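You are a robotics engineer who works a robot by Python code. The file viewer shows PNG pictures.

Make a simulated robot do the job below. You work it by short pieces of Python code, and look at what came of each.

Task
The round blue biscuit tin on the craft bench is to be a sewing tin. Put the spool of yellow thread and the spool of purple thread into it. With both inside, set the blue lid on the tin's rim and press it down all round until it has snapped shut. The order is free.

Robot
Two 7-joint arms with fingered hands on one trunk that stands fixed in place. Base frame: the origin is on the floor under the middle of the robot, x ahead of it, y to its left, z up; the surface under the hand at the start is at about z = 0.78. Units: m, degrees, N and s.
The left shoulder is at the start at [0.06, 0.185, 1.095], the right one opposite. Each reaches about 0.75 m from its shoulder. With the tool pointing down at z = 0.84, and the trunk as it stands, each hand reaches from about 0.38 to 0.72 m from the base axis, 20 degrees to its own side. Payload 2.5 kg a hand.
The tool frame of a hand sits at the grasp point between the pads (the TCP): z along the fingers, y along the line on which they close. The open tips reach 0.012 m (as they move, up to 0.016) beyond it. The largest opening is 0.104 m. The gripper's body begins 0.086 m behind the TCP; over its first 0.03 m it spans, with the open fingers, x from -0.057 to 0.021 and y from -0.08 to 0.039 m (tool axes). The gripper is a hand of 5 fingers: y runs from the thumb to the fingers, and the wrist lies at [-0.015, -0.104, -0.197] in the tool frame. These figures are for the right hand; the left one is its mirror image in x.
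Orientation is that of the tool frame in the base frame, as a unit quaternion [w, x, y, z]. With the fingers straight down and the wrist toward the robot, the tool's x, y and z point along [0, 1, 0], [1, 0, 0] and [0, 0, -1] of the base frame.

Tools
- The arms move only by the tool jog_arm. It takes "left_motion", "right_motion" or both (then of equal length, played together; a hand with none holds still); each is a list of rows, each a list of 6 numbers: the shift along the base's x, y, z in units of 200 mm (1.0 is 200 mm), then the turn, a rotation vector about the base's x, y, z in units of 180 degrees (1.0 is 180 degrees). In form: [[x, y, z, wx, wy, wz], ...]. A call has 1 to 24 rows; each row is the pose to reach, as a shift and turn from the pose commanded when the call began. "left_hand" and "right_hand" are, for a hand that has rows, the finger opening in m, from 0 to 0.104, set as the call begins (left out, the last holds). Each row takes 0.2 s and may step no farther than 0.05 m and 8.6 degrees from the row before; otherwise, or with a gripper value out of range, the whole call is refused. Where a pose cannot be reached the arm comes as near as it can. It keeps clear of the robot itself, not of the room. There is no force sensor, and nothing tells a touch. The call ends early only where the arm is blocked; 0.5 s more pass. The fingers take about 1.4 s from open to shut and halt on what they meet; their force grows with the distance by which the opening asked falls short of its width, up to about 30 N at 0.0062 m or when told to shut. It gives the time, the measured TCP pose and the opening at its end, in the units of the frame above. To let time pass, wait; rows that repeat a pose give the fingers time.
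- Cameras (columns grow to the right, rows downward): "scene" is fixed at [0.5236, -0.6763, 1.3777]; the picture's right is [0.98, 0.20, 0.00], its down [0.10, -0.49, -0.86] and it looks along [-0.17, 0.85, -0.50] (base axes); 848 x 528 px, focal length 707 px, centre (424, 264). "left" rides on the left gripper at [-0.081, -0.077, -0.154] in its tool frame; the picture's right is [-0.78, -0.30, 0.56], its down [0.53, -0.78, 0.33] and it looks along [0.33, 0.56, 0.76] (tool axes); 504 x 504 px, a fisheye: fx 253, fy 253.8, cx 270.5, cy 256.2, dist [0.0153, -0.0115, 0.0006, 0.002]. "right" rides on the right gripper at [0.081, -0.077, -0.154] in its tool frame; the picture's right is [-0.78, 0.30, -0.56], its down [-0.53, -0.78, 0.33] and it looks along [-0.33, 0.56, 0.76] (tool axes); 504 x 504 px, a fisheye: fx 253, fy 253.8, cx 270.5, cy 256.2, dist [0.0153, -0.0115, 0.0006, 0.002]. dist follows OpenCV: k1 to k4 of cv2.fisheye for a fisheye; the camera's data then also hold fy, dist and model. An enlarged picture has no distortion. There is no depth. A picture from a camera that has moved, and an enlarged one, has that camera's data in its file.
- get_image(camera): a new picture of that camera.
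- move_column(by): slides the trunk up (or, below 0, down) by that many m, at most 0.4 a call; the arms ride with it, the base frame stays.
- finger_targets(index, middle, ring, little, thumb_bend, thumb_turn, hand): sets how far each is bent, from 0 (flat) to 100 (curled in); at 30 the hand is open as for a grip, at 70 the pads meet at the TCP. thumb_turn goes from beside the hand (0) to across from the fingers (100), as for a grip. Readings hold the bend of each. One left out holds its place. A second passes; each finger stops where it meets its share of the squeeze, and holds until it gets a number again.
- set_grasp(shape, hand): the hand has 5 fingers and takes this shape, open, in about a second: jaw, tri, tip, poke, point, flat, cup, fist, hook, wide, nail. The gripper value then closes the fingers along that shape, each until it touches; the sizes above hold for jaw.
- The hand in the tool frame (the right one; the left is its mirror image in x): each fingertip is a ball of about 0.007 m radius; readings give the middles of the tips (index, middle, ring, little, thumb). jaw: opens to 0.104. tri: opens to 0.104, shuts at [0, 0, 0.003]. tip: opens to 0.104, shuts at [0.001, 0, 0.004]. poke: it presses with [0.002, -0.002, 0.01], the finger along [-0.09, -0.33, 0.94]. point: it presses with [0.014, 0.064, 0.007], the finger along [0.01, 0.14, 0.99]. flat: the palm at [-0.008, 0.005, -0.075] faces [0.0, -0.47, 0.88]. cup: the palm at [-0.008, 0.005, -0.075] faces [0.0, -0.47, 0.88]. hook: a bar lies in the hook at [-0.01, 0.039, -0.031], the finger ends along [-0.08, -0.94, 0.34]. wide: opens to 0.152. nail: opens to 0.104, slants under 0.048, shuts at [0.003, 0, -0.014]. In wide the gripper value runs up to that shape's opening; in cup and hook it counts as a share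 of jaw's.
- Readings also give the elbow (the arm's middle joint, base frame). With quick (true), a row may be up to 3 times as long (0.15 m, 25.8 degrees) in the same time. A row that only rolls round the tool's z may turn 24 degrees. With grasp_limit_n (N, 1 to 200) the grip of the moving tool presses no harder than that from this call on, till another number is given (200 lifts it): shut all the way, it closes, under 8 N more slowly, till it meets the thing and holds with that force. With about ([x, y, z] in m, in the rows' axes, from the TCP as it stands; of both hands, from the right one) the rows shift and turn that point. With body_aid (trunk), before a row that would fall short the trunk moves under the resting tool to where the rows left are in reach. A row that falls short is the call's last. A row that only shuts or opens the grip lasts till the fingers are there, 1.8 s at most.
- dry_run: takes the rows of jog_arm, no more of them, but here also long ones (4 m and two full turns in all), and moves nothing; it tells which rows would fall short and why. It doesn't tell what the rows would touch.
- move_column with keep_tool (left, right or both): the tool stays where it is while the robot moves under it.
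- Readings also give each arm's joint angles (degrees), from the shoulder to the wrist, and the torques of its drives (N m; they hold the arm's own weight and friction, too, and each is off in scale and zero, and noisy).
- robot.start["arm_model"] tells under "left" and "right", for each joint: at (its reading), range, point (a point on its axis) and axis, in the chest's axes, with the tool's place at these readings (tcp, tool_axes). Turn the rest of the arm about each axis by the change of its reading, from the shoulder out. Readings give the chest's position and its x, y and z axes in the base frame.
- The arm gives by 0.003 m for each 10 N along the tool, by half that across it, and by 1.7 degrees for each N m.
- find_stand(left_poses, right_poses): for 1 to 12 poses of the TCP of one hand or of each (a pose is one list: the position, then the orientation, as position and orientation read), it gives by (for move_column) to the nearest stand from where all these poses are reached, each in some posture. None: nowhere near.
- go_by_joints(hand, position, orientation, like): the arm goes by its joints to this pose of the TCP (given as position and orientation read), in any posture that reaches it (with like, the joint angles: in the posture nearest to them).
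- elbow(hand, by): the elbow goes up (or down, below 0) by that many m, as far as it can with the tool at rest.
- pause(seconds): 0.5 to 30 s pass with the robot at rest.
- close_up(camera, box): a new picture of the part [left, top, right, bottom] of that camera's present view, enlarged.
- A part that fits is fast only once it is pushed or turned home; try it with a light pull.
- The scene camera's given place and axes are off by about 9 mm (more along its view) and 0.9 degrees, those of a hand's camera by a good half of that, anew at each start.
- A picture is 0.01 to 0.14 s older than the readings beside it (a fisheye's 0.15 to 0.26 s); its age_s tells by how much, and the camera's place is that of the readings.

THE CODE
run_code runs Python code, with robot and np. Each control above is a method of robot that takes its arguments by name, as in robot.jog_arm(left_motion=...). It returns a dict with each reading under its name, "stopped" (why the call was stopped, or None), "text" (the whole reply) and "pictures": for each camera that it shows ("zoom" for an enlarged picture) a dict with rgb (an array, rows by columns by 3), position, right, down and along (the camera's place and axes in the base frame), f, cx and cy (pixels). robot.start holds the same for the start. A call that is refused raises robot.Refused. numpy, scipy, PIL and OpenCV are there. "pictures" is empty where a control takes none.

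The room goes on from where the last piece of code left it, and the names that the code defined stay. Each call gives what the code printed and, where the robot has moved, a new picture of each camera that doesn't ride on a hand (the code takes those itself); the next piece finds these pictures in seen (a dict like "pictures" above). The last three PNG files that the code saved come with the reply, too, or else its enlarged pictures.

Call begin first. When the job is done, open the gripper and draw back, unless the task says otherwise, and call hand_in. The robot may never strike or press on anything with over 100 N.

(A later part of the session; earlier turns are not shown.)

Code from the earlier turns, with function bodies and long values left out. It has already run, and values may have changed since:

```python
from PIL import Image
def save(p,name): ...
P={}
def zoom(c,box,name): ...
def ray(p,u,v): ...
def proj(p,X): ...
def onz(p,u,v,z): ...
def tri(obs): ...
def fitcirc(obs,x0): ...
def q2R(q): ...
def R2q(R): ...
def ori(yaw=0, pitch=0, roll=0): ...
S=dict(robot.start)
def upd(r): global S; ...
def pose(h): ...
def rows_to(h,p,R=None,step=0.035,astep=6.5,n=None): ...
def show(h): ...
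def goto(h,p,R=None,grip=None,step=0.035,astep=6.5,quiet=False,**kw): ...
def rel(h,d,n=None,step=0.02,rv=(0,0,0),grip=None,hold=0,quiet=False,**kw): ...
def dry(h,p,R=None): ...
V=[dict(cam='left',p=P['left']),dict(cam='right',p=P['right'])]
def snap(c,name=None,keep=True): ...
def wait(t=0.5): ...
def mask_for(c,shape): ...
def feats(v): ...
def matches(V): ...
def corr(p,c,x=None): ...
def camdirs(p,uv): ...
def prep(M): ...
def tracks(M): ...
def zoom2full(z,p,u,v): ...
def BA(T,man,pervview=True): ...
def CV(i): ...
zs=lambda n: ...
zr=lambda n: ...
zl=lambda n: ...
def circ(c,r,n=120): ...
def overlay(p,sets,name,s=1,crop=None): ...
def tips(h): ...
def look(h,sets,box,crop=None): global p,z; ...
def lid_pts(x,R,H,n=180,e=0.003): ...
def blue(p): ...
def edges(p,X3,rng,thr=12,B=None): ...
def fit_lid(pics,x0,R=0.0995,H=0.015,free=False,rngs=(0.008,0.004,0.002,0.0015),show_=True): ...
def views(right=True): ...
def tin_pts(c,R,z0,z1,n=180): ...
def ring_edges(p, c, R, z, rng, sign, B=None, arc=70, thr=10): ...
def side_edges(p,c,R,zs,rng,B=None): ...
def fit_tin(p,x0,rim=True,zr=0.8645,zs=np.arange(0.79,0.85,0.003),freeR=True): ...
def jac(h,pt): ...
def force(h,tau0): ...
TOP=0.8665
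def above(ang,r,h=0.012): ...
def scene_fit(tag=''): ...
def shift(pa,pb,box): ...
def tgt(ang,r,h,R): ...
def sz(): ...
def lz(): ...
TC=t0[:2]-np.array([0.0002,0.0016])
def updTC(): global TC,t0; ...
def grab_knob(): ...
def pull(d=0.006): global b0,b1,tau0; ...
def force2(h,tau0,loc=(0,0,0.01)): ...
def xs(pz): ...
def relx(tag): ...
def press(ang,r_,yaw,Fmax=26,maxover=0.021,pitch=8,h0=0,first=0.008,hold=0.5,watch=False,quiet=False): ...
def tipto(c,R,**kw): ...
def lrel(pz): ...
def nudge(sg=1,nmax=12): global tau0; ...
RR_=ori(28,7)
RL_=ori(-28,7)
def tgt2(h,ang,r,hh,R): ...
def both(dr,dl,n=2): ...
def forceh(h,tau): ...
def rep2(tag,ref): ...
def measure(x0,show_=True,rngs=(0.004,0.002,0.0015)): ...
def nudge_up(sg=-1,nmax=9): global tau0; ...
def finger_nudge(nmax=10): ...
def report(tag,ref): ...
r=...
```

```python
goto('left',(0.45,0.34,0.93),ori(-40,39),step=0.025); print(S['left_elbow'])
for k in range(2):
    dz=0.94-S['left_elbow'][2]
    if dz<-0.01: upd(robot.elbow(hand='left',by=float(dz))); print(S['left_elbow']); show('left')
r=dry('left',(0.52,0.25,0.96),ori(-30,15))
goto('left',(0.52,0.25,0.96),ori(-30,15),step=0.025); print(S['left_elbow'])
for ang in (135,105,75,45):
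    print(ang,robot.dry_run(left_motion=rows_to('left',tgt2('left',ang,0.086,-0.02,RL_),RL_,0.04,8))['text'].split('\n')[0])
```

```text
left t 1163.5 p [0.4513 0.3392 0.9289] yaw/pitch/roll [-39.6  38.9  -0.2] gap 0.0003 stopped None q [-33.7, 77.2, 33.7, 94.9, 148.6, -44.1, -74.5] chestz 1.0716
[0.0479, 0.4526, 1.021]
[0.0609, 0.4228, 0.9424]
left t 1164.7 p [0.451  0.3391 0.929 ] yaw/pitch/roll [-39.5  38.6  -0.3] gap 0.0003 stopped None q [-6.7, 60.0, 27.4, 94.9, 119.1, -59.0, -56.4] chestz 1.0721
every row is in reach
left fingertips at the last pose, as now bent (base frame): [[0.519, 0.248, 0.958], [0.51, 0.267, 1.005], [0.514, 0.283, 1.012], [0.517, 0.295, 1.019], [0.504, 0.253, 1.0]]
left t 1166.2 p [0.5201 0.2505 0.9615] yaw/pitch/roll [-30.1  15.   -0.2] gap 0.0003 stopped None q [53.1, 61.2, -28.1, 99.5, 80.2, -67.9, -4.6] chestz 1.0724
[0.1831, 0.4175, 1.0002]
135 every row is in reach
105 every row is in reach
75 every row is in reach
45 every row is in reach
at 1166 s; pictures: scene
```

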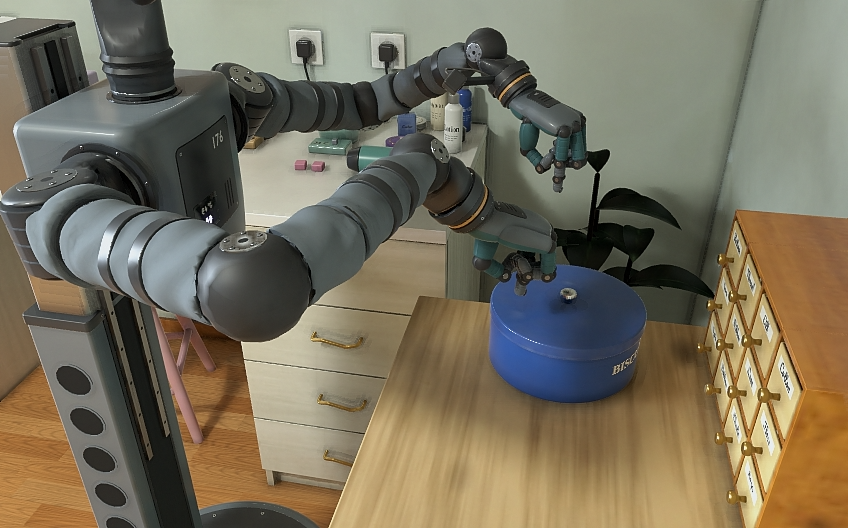

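```python
def goto2(pr,pl,step=0.02):
    dr=np.array(pr)-pose('right')[0];dl=np.array(pl)-pose('left')[0]
    n=int(max(2,np.ceil(max(np.linalg.norm(dr),np.linalg.norm(dl))/step)))
    r=upd(robot.jog_arm(right_motion=rows_to('right',pr,RR_,n=n),left_motion=rows_to('left',pl,RL_,n=n)))
    if r['stopped']: print(r['stopped'])
    return r
def press2(ang,r_=0.086,Ftot=58):
    T=lambda hh:(tgt2('right',-ang,r_,hh,RR_),tgt2('left',ang,r_,hh,RL_))
    if goto2(*T(0.035))['stopped']: return False
    if goto2(*T(0.005),step=0.01)['stopped']: return False
    wait()
    tr=np.array(S['right_joint torques']);tl=np.array(S['left_joint torques'])
    gr=tips('right')[0][2]-TOP-0.007;gl=tips('left')[0][2]-TOP-0.007
    Dr=np.array([0,0,-gr-0.010]);Dl=np.array([0,0,-gl-0.010]);r=both(Dr,Dl,6);over=0.010
    while True:
        Fr=forceh('right',tr);Fl=forceh('left',tl)
        if r['stopped'] or Fr[2]+Fl[2]>Ftot or over>=0.0215 or max(np.hypot(*Fr[:2]),np.hypot(*Fl[:2]))>11: break
        sr=np.r_[np.clip(Fr[:2]*0.00012,-0.0007,0.0007),-0.003];sl=np.r_[np.clip(Fl[:2]*0.00012,-0.0007,0.0007),-0.003]
        r=both(sr,sl);Dr+=sr;Dl+=sl;over+=0.003
    rad=lambda h:round(float(np.linalg.norm(tips(h)[0][:2]-TC)),4)
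    print(ang,'over',round(over*1000),Fr.round(1),Fl.round(1),'radius',rad('right'),rad('left'),'z',tips('right')[0][2].round(4),tips('left')[0][2].round(4),r['stopped'],'elbow',S['left_elbow'])
    wait(1.0)
    if not r['stopped']: both(-Dr,-Dl,10)
    both([0,0,0.035],[0,0,0.035],3); wait()
    return not r['stopped']
updTC()
goto('left',tgt2('left',135,0.086,0.045,RL_),RL_,step=0.02)
for ang in (135,105):
    if not press2(ang): break
    updTC()
save(sz(),'a.png')
```

```text
tin [0.5478 0.0884 0.0975] 121 med mm 0.1
left t 1167.8 p [0.4886 0.1493 0.9204] yaw/pitch/roll [-27.9   7.3   0.3] gap 0.0003 stopped None q [56.1, 50.0, -39.0, 113.7, 61.6, -77.7, 20.4] chestz 1.0712
135 over 22 [-1.1 -3.6 33.7] [ 0.6  0.6 31.6] radius 0.0863 0.0863 z 0.8722 0.8738 None elbow [0.2014, 0.3877, 0.9633]
tin [0.5479 0.0885 0.0975] 121 med mm 0.09
105 over 22 [-5.6 -5.2 34.1] [-2.2  2.2 29.4] radius 0.0855 0.0853 z 0.8726 0.8749 None elbow [0.217, 0.3774, 0.9651]
tin [0.548  0.0886 0.0975] 121 med mm 0.09
at 1195 s; pictures: scene, a.png
```

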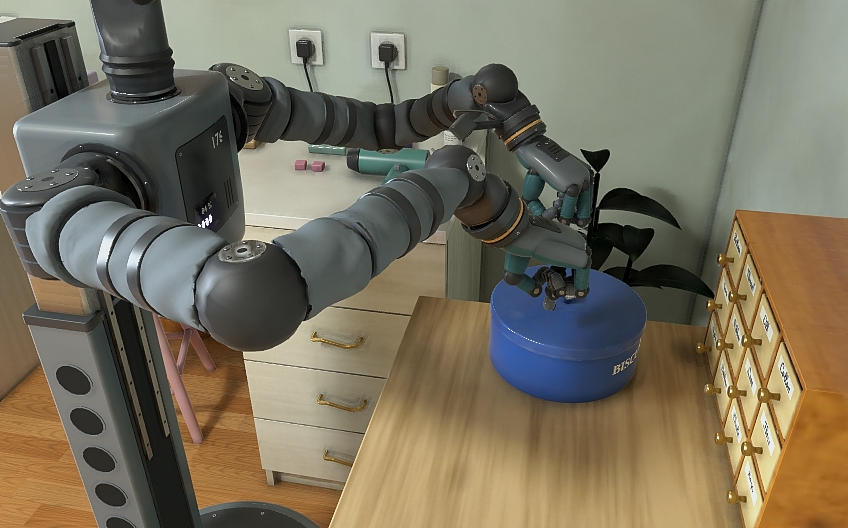

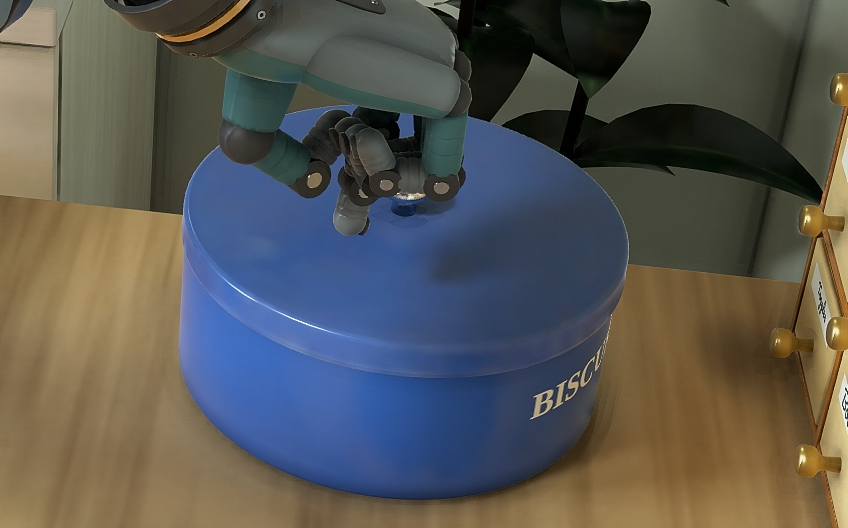

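```python
for ang in (45,75):
    if not press2(ang): break
    updTC()
both([0,0,0.04],[0,0,0.04],3)
goto('left',(0.52,0.25,0.97),ori(-30,15),step=0.025)
goto('right',(0.48,-0.14,1.0),ori(10,5),step=0.025)
goto('left',(0.45,0.34,0.94),ori(-40,36),step=0.025); wait(1.0); print(S['left_elbow'])
updTC(); xl,pics=measure(np.r_[TC,0.851,0,0],show_=False)
save(pics[0],'a.png');save(pics[1],'b.png')
```

```text
45 over 22 [-3.1 -4.1 28.9] [-3.6  3.9 26.4] radius 0.0868 0.0862 z 0.8731 0.8739 None elbow [0.2723, 0.3171, 0.975]
tin [0.5498 0.0889 0.0974] 121 med mm 0.09
75 over 22 [-5.4 -5.7 32.1] [-1.9  2.9 27.9] radius 0.0858 0.0862 z 0.8723 0.8733 None elbow [0.2456, 0.3509, 0.9654]
tin [0.5498 0.0889 0.0974] 121 med mm 0.09
left t 1224.2 p [0.5225 0.2487 0.9698] yaw/pitch/roll [-29.9  15.1  -0.1] gap 0.0003 stopped None q [54.7, 59.8, -27.4, 99.1, 79.3, -70.2, -3.9] chestz 1.0727
right t 1227.1 p [ 0.4791 -0.1408  1.0008] yaw/pitch/roll [10.5  4.8  0.1] gap 0.0 stopped None q [108.7, 53.4, -86.5, 113.7, -105.1, 75.7, -127.1] chestz 1.0723
left t 1228.9 p [0.4497 0.3407 0.9415] yaw/pitch/roll [-40.1  36.2  -0. ] gap 0.0003 stopped None q [-9.8, 66.1, 27.3, 95.1, 122.8, -56.8, -55.8] chestz 1.0741
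[0.0612, 0.4341, 0.9687]
tin [0.5498 0.0888 0.0974] 121 med mm 0.1
tin [0.5498 0.0888 0.0974] 121 med mm 0.1
tin [0.5499 0.0866 0.098 ] 121 med mm 0.12
lid bottom centre [0.5501 0.0872 0.8508] tilt deg (about x,y) [-0.2888 -0.1148] R,H [0.0995 0.015 ] n [86, 124] med mm [0.1, 0.18]
offset mm [ 0.5251 -0.0245] bottom above rim mm -13.69936609823197
at 1230 s; pictures: scene, a.png, b.png
```

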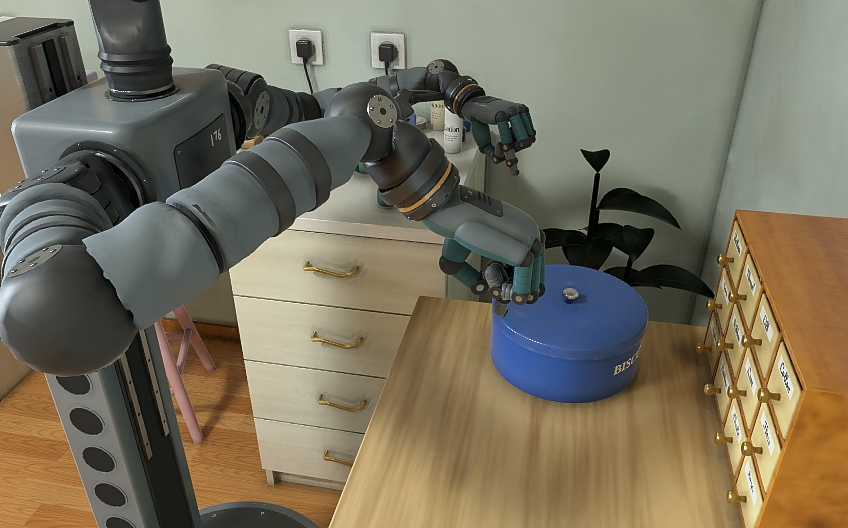

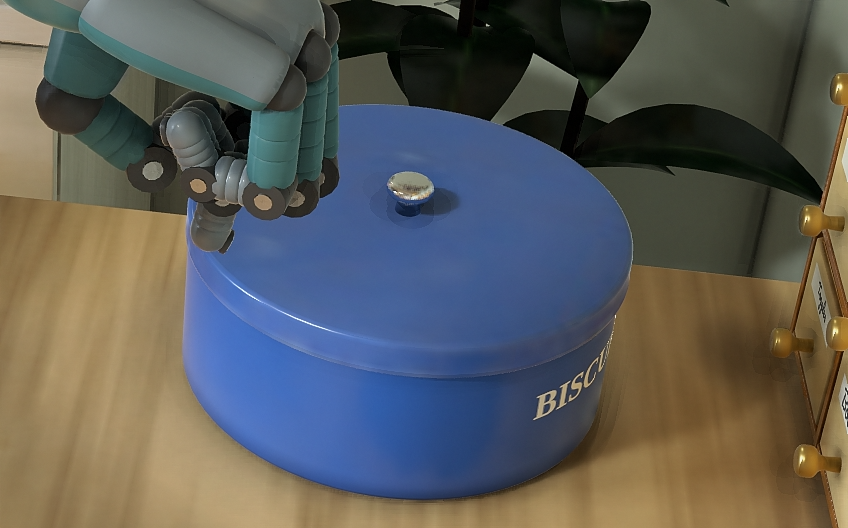

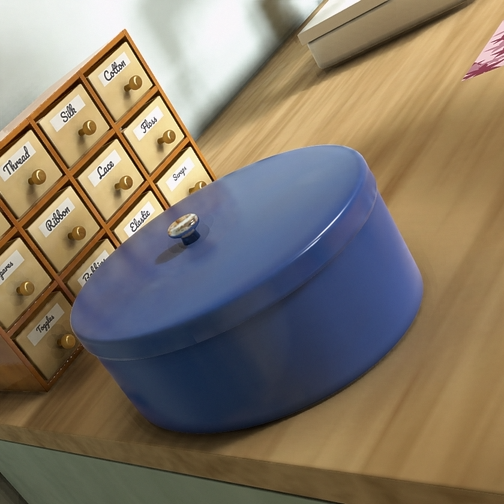

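```python
goto('left',(0.47,0.34,1.04),ori(-25,10),step=0.025)
goto('right',(0.46,-0.22,1.05),ori(0),step=0.025)
upd(robot.set_grasp(shape='jaw',hand='right')); upd(robot.set_grasp(shape='jaw',hand='left')); wait(3.0)
show('left');show('right')
updTC()
pe=robot.get_image(camera='scene')['pictures']['scene']
Image.fromarray(np.hstack([V[8]['p']['rgb'][:,230:],pe['rgb'][:,230:]])).save('a.png')
pr=snap('right',keep=False);pl=snap('left',keep=False)
Image.fromarray(np.vstack([np.hstack([P['left']['rgb'],pl['rgb']]),np.hstack([P['right']['rgb'],pr['rgb']])])).save('b.png')
save(sz(),'c.png')
```

```text
left t 1231.5 p [0.4701 0.3385 1.0397] yaw/pitch/roll [-25.2   9.9   0.4] gap 0.0003 stopped None q [-14.2, 108.5, 28.4, 92.4, 120.7, -56.4, -16.6] chestz 1.0712
right t 1233.1 p [ 0.4615 -0.2204  1.0519] yaw/pitch/roll [-0.5 -0.2 -0.2] gap 0.0 stopped None q [117.1, 59.7, -84.8, 106.8, -96.1, 88.4, -132.7] chestz 1.0721
left t 1238.0 p [0.4696 0.338  1.0388] yaw/pitch/roll [-25.3  10.    0.3] gap 0.1029 stopped None q [-14.5, 108.4, 28.3, 92.5, 120.6, -56.0, -16.8] chestz 1.072
right t 1238.0 p [ 0.4611 -0.2206  1.0504] yaw/pitch/roll [-0.5 -0.2 -0.2] gap 0.0977 stopped None q [117.0, 59.7, -84.7, 106.8, -96.1, 88.4, -132.7] chestz 1.072
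tin [0.5498 0.0889 0.0974] 121 med mm 0.1
at 1240 s; pictures: scene, a.png, b.png, c.png
```

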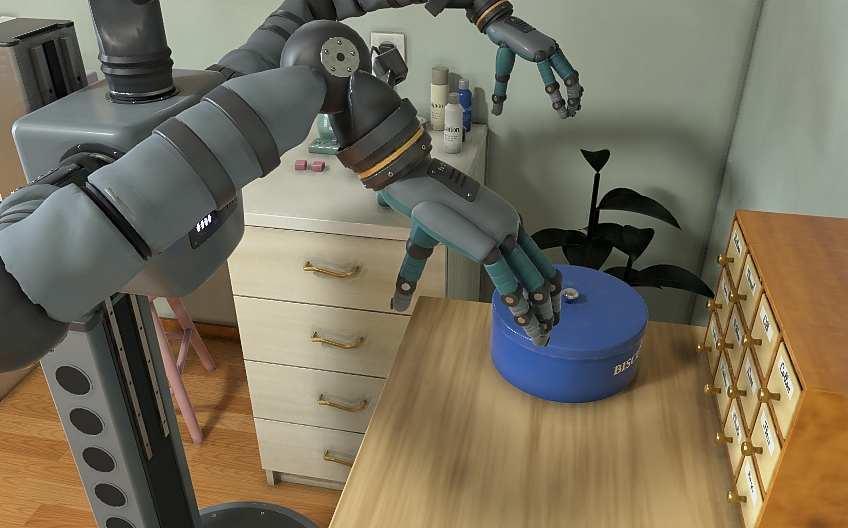

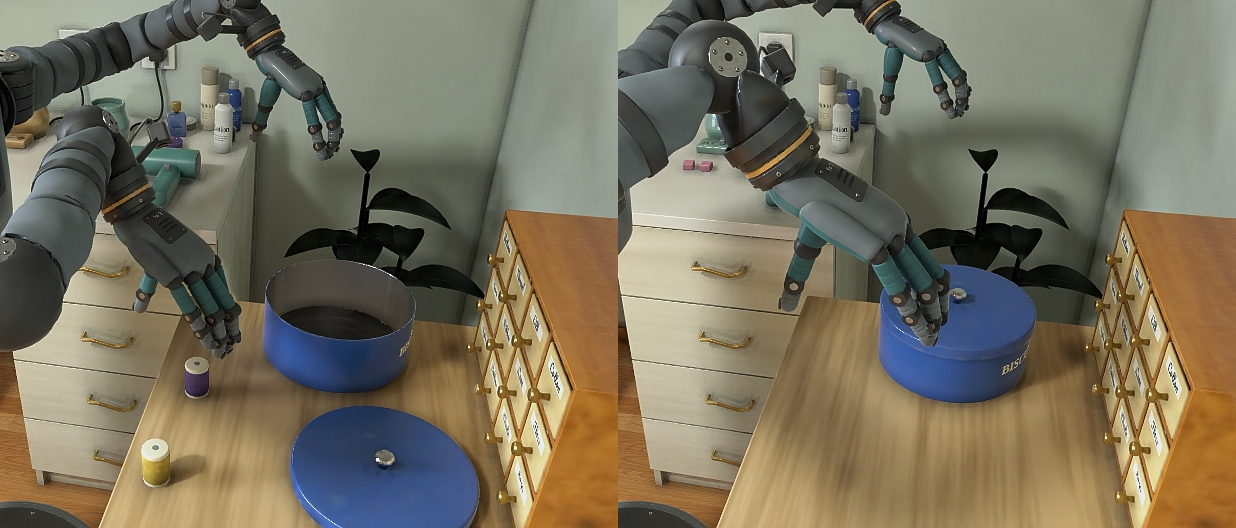

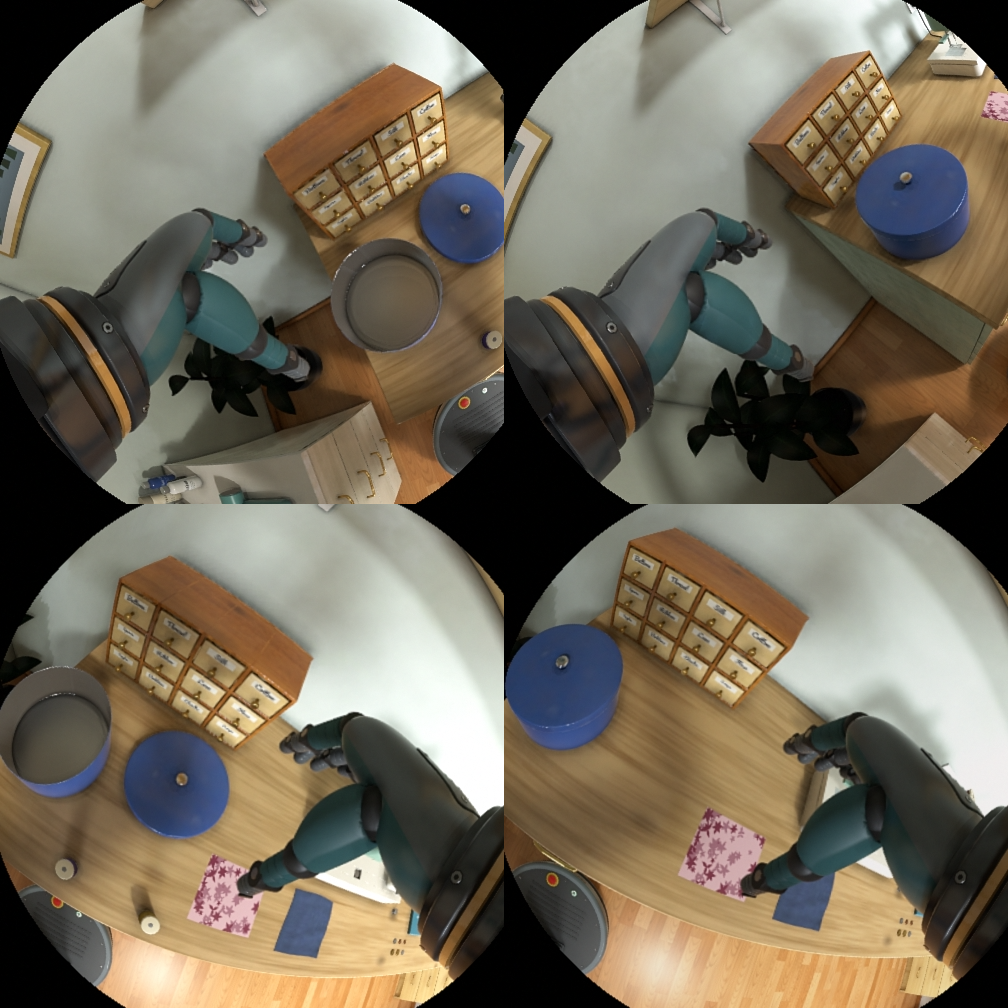

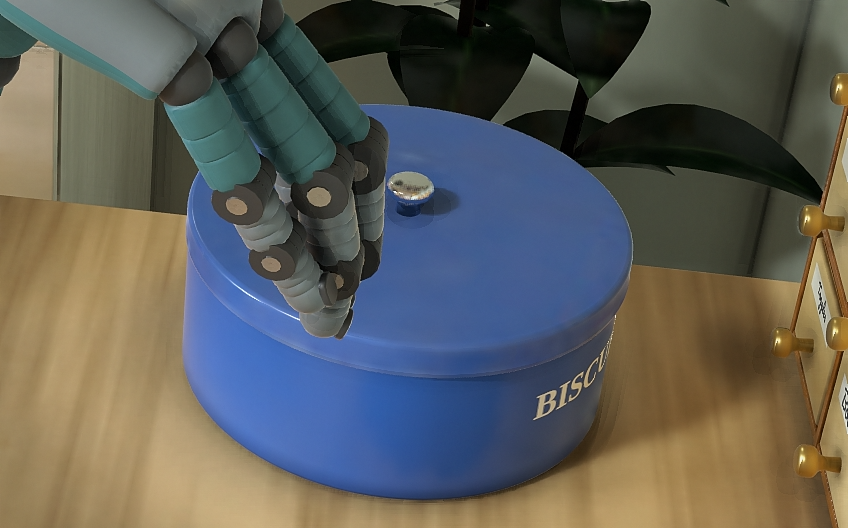

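Request:
hand_in()

```text
Handed in.
```

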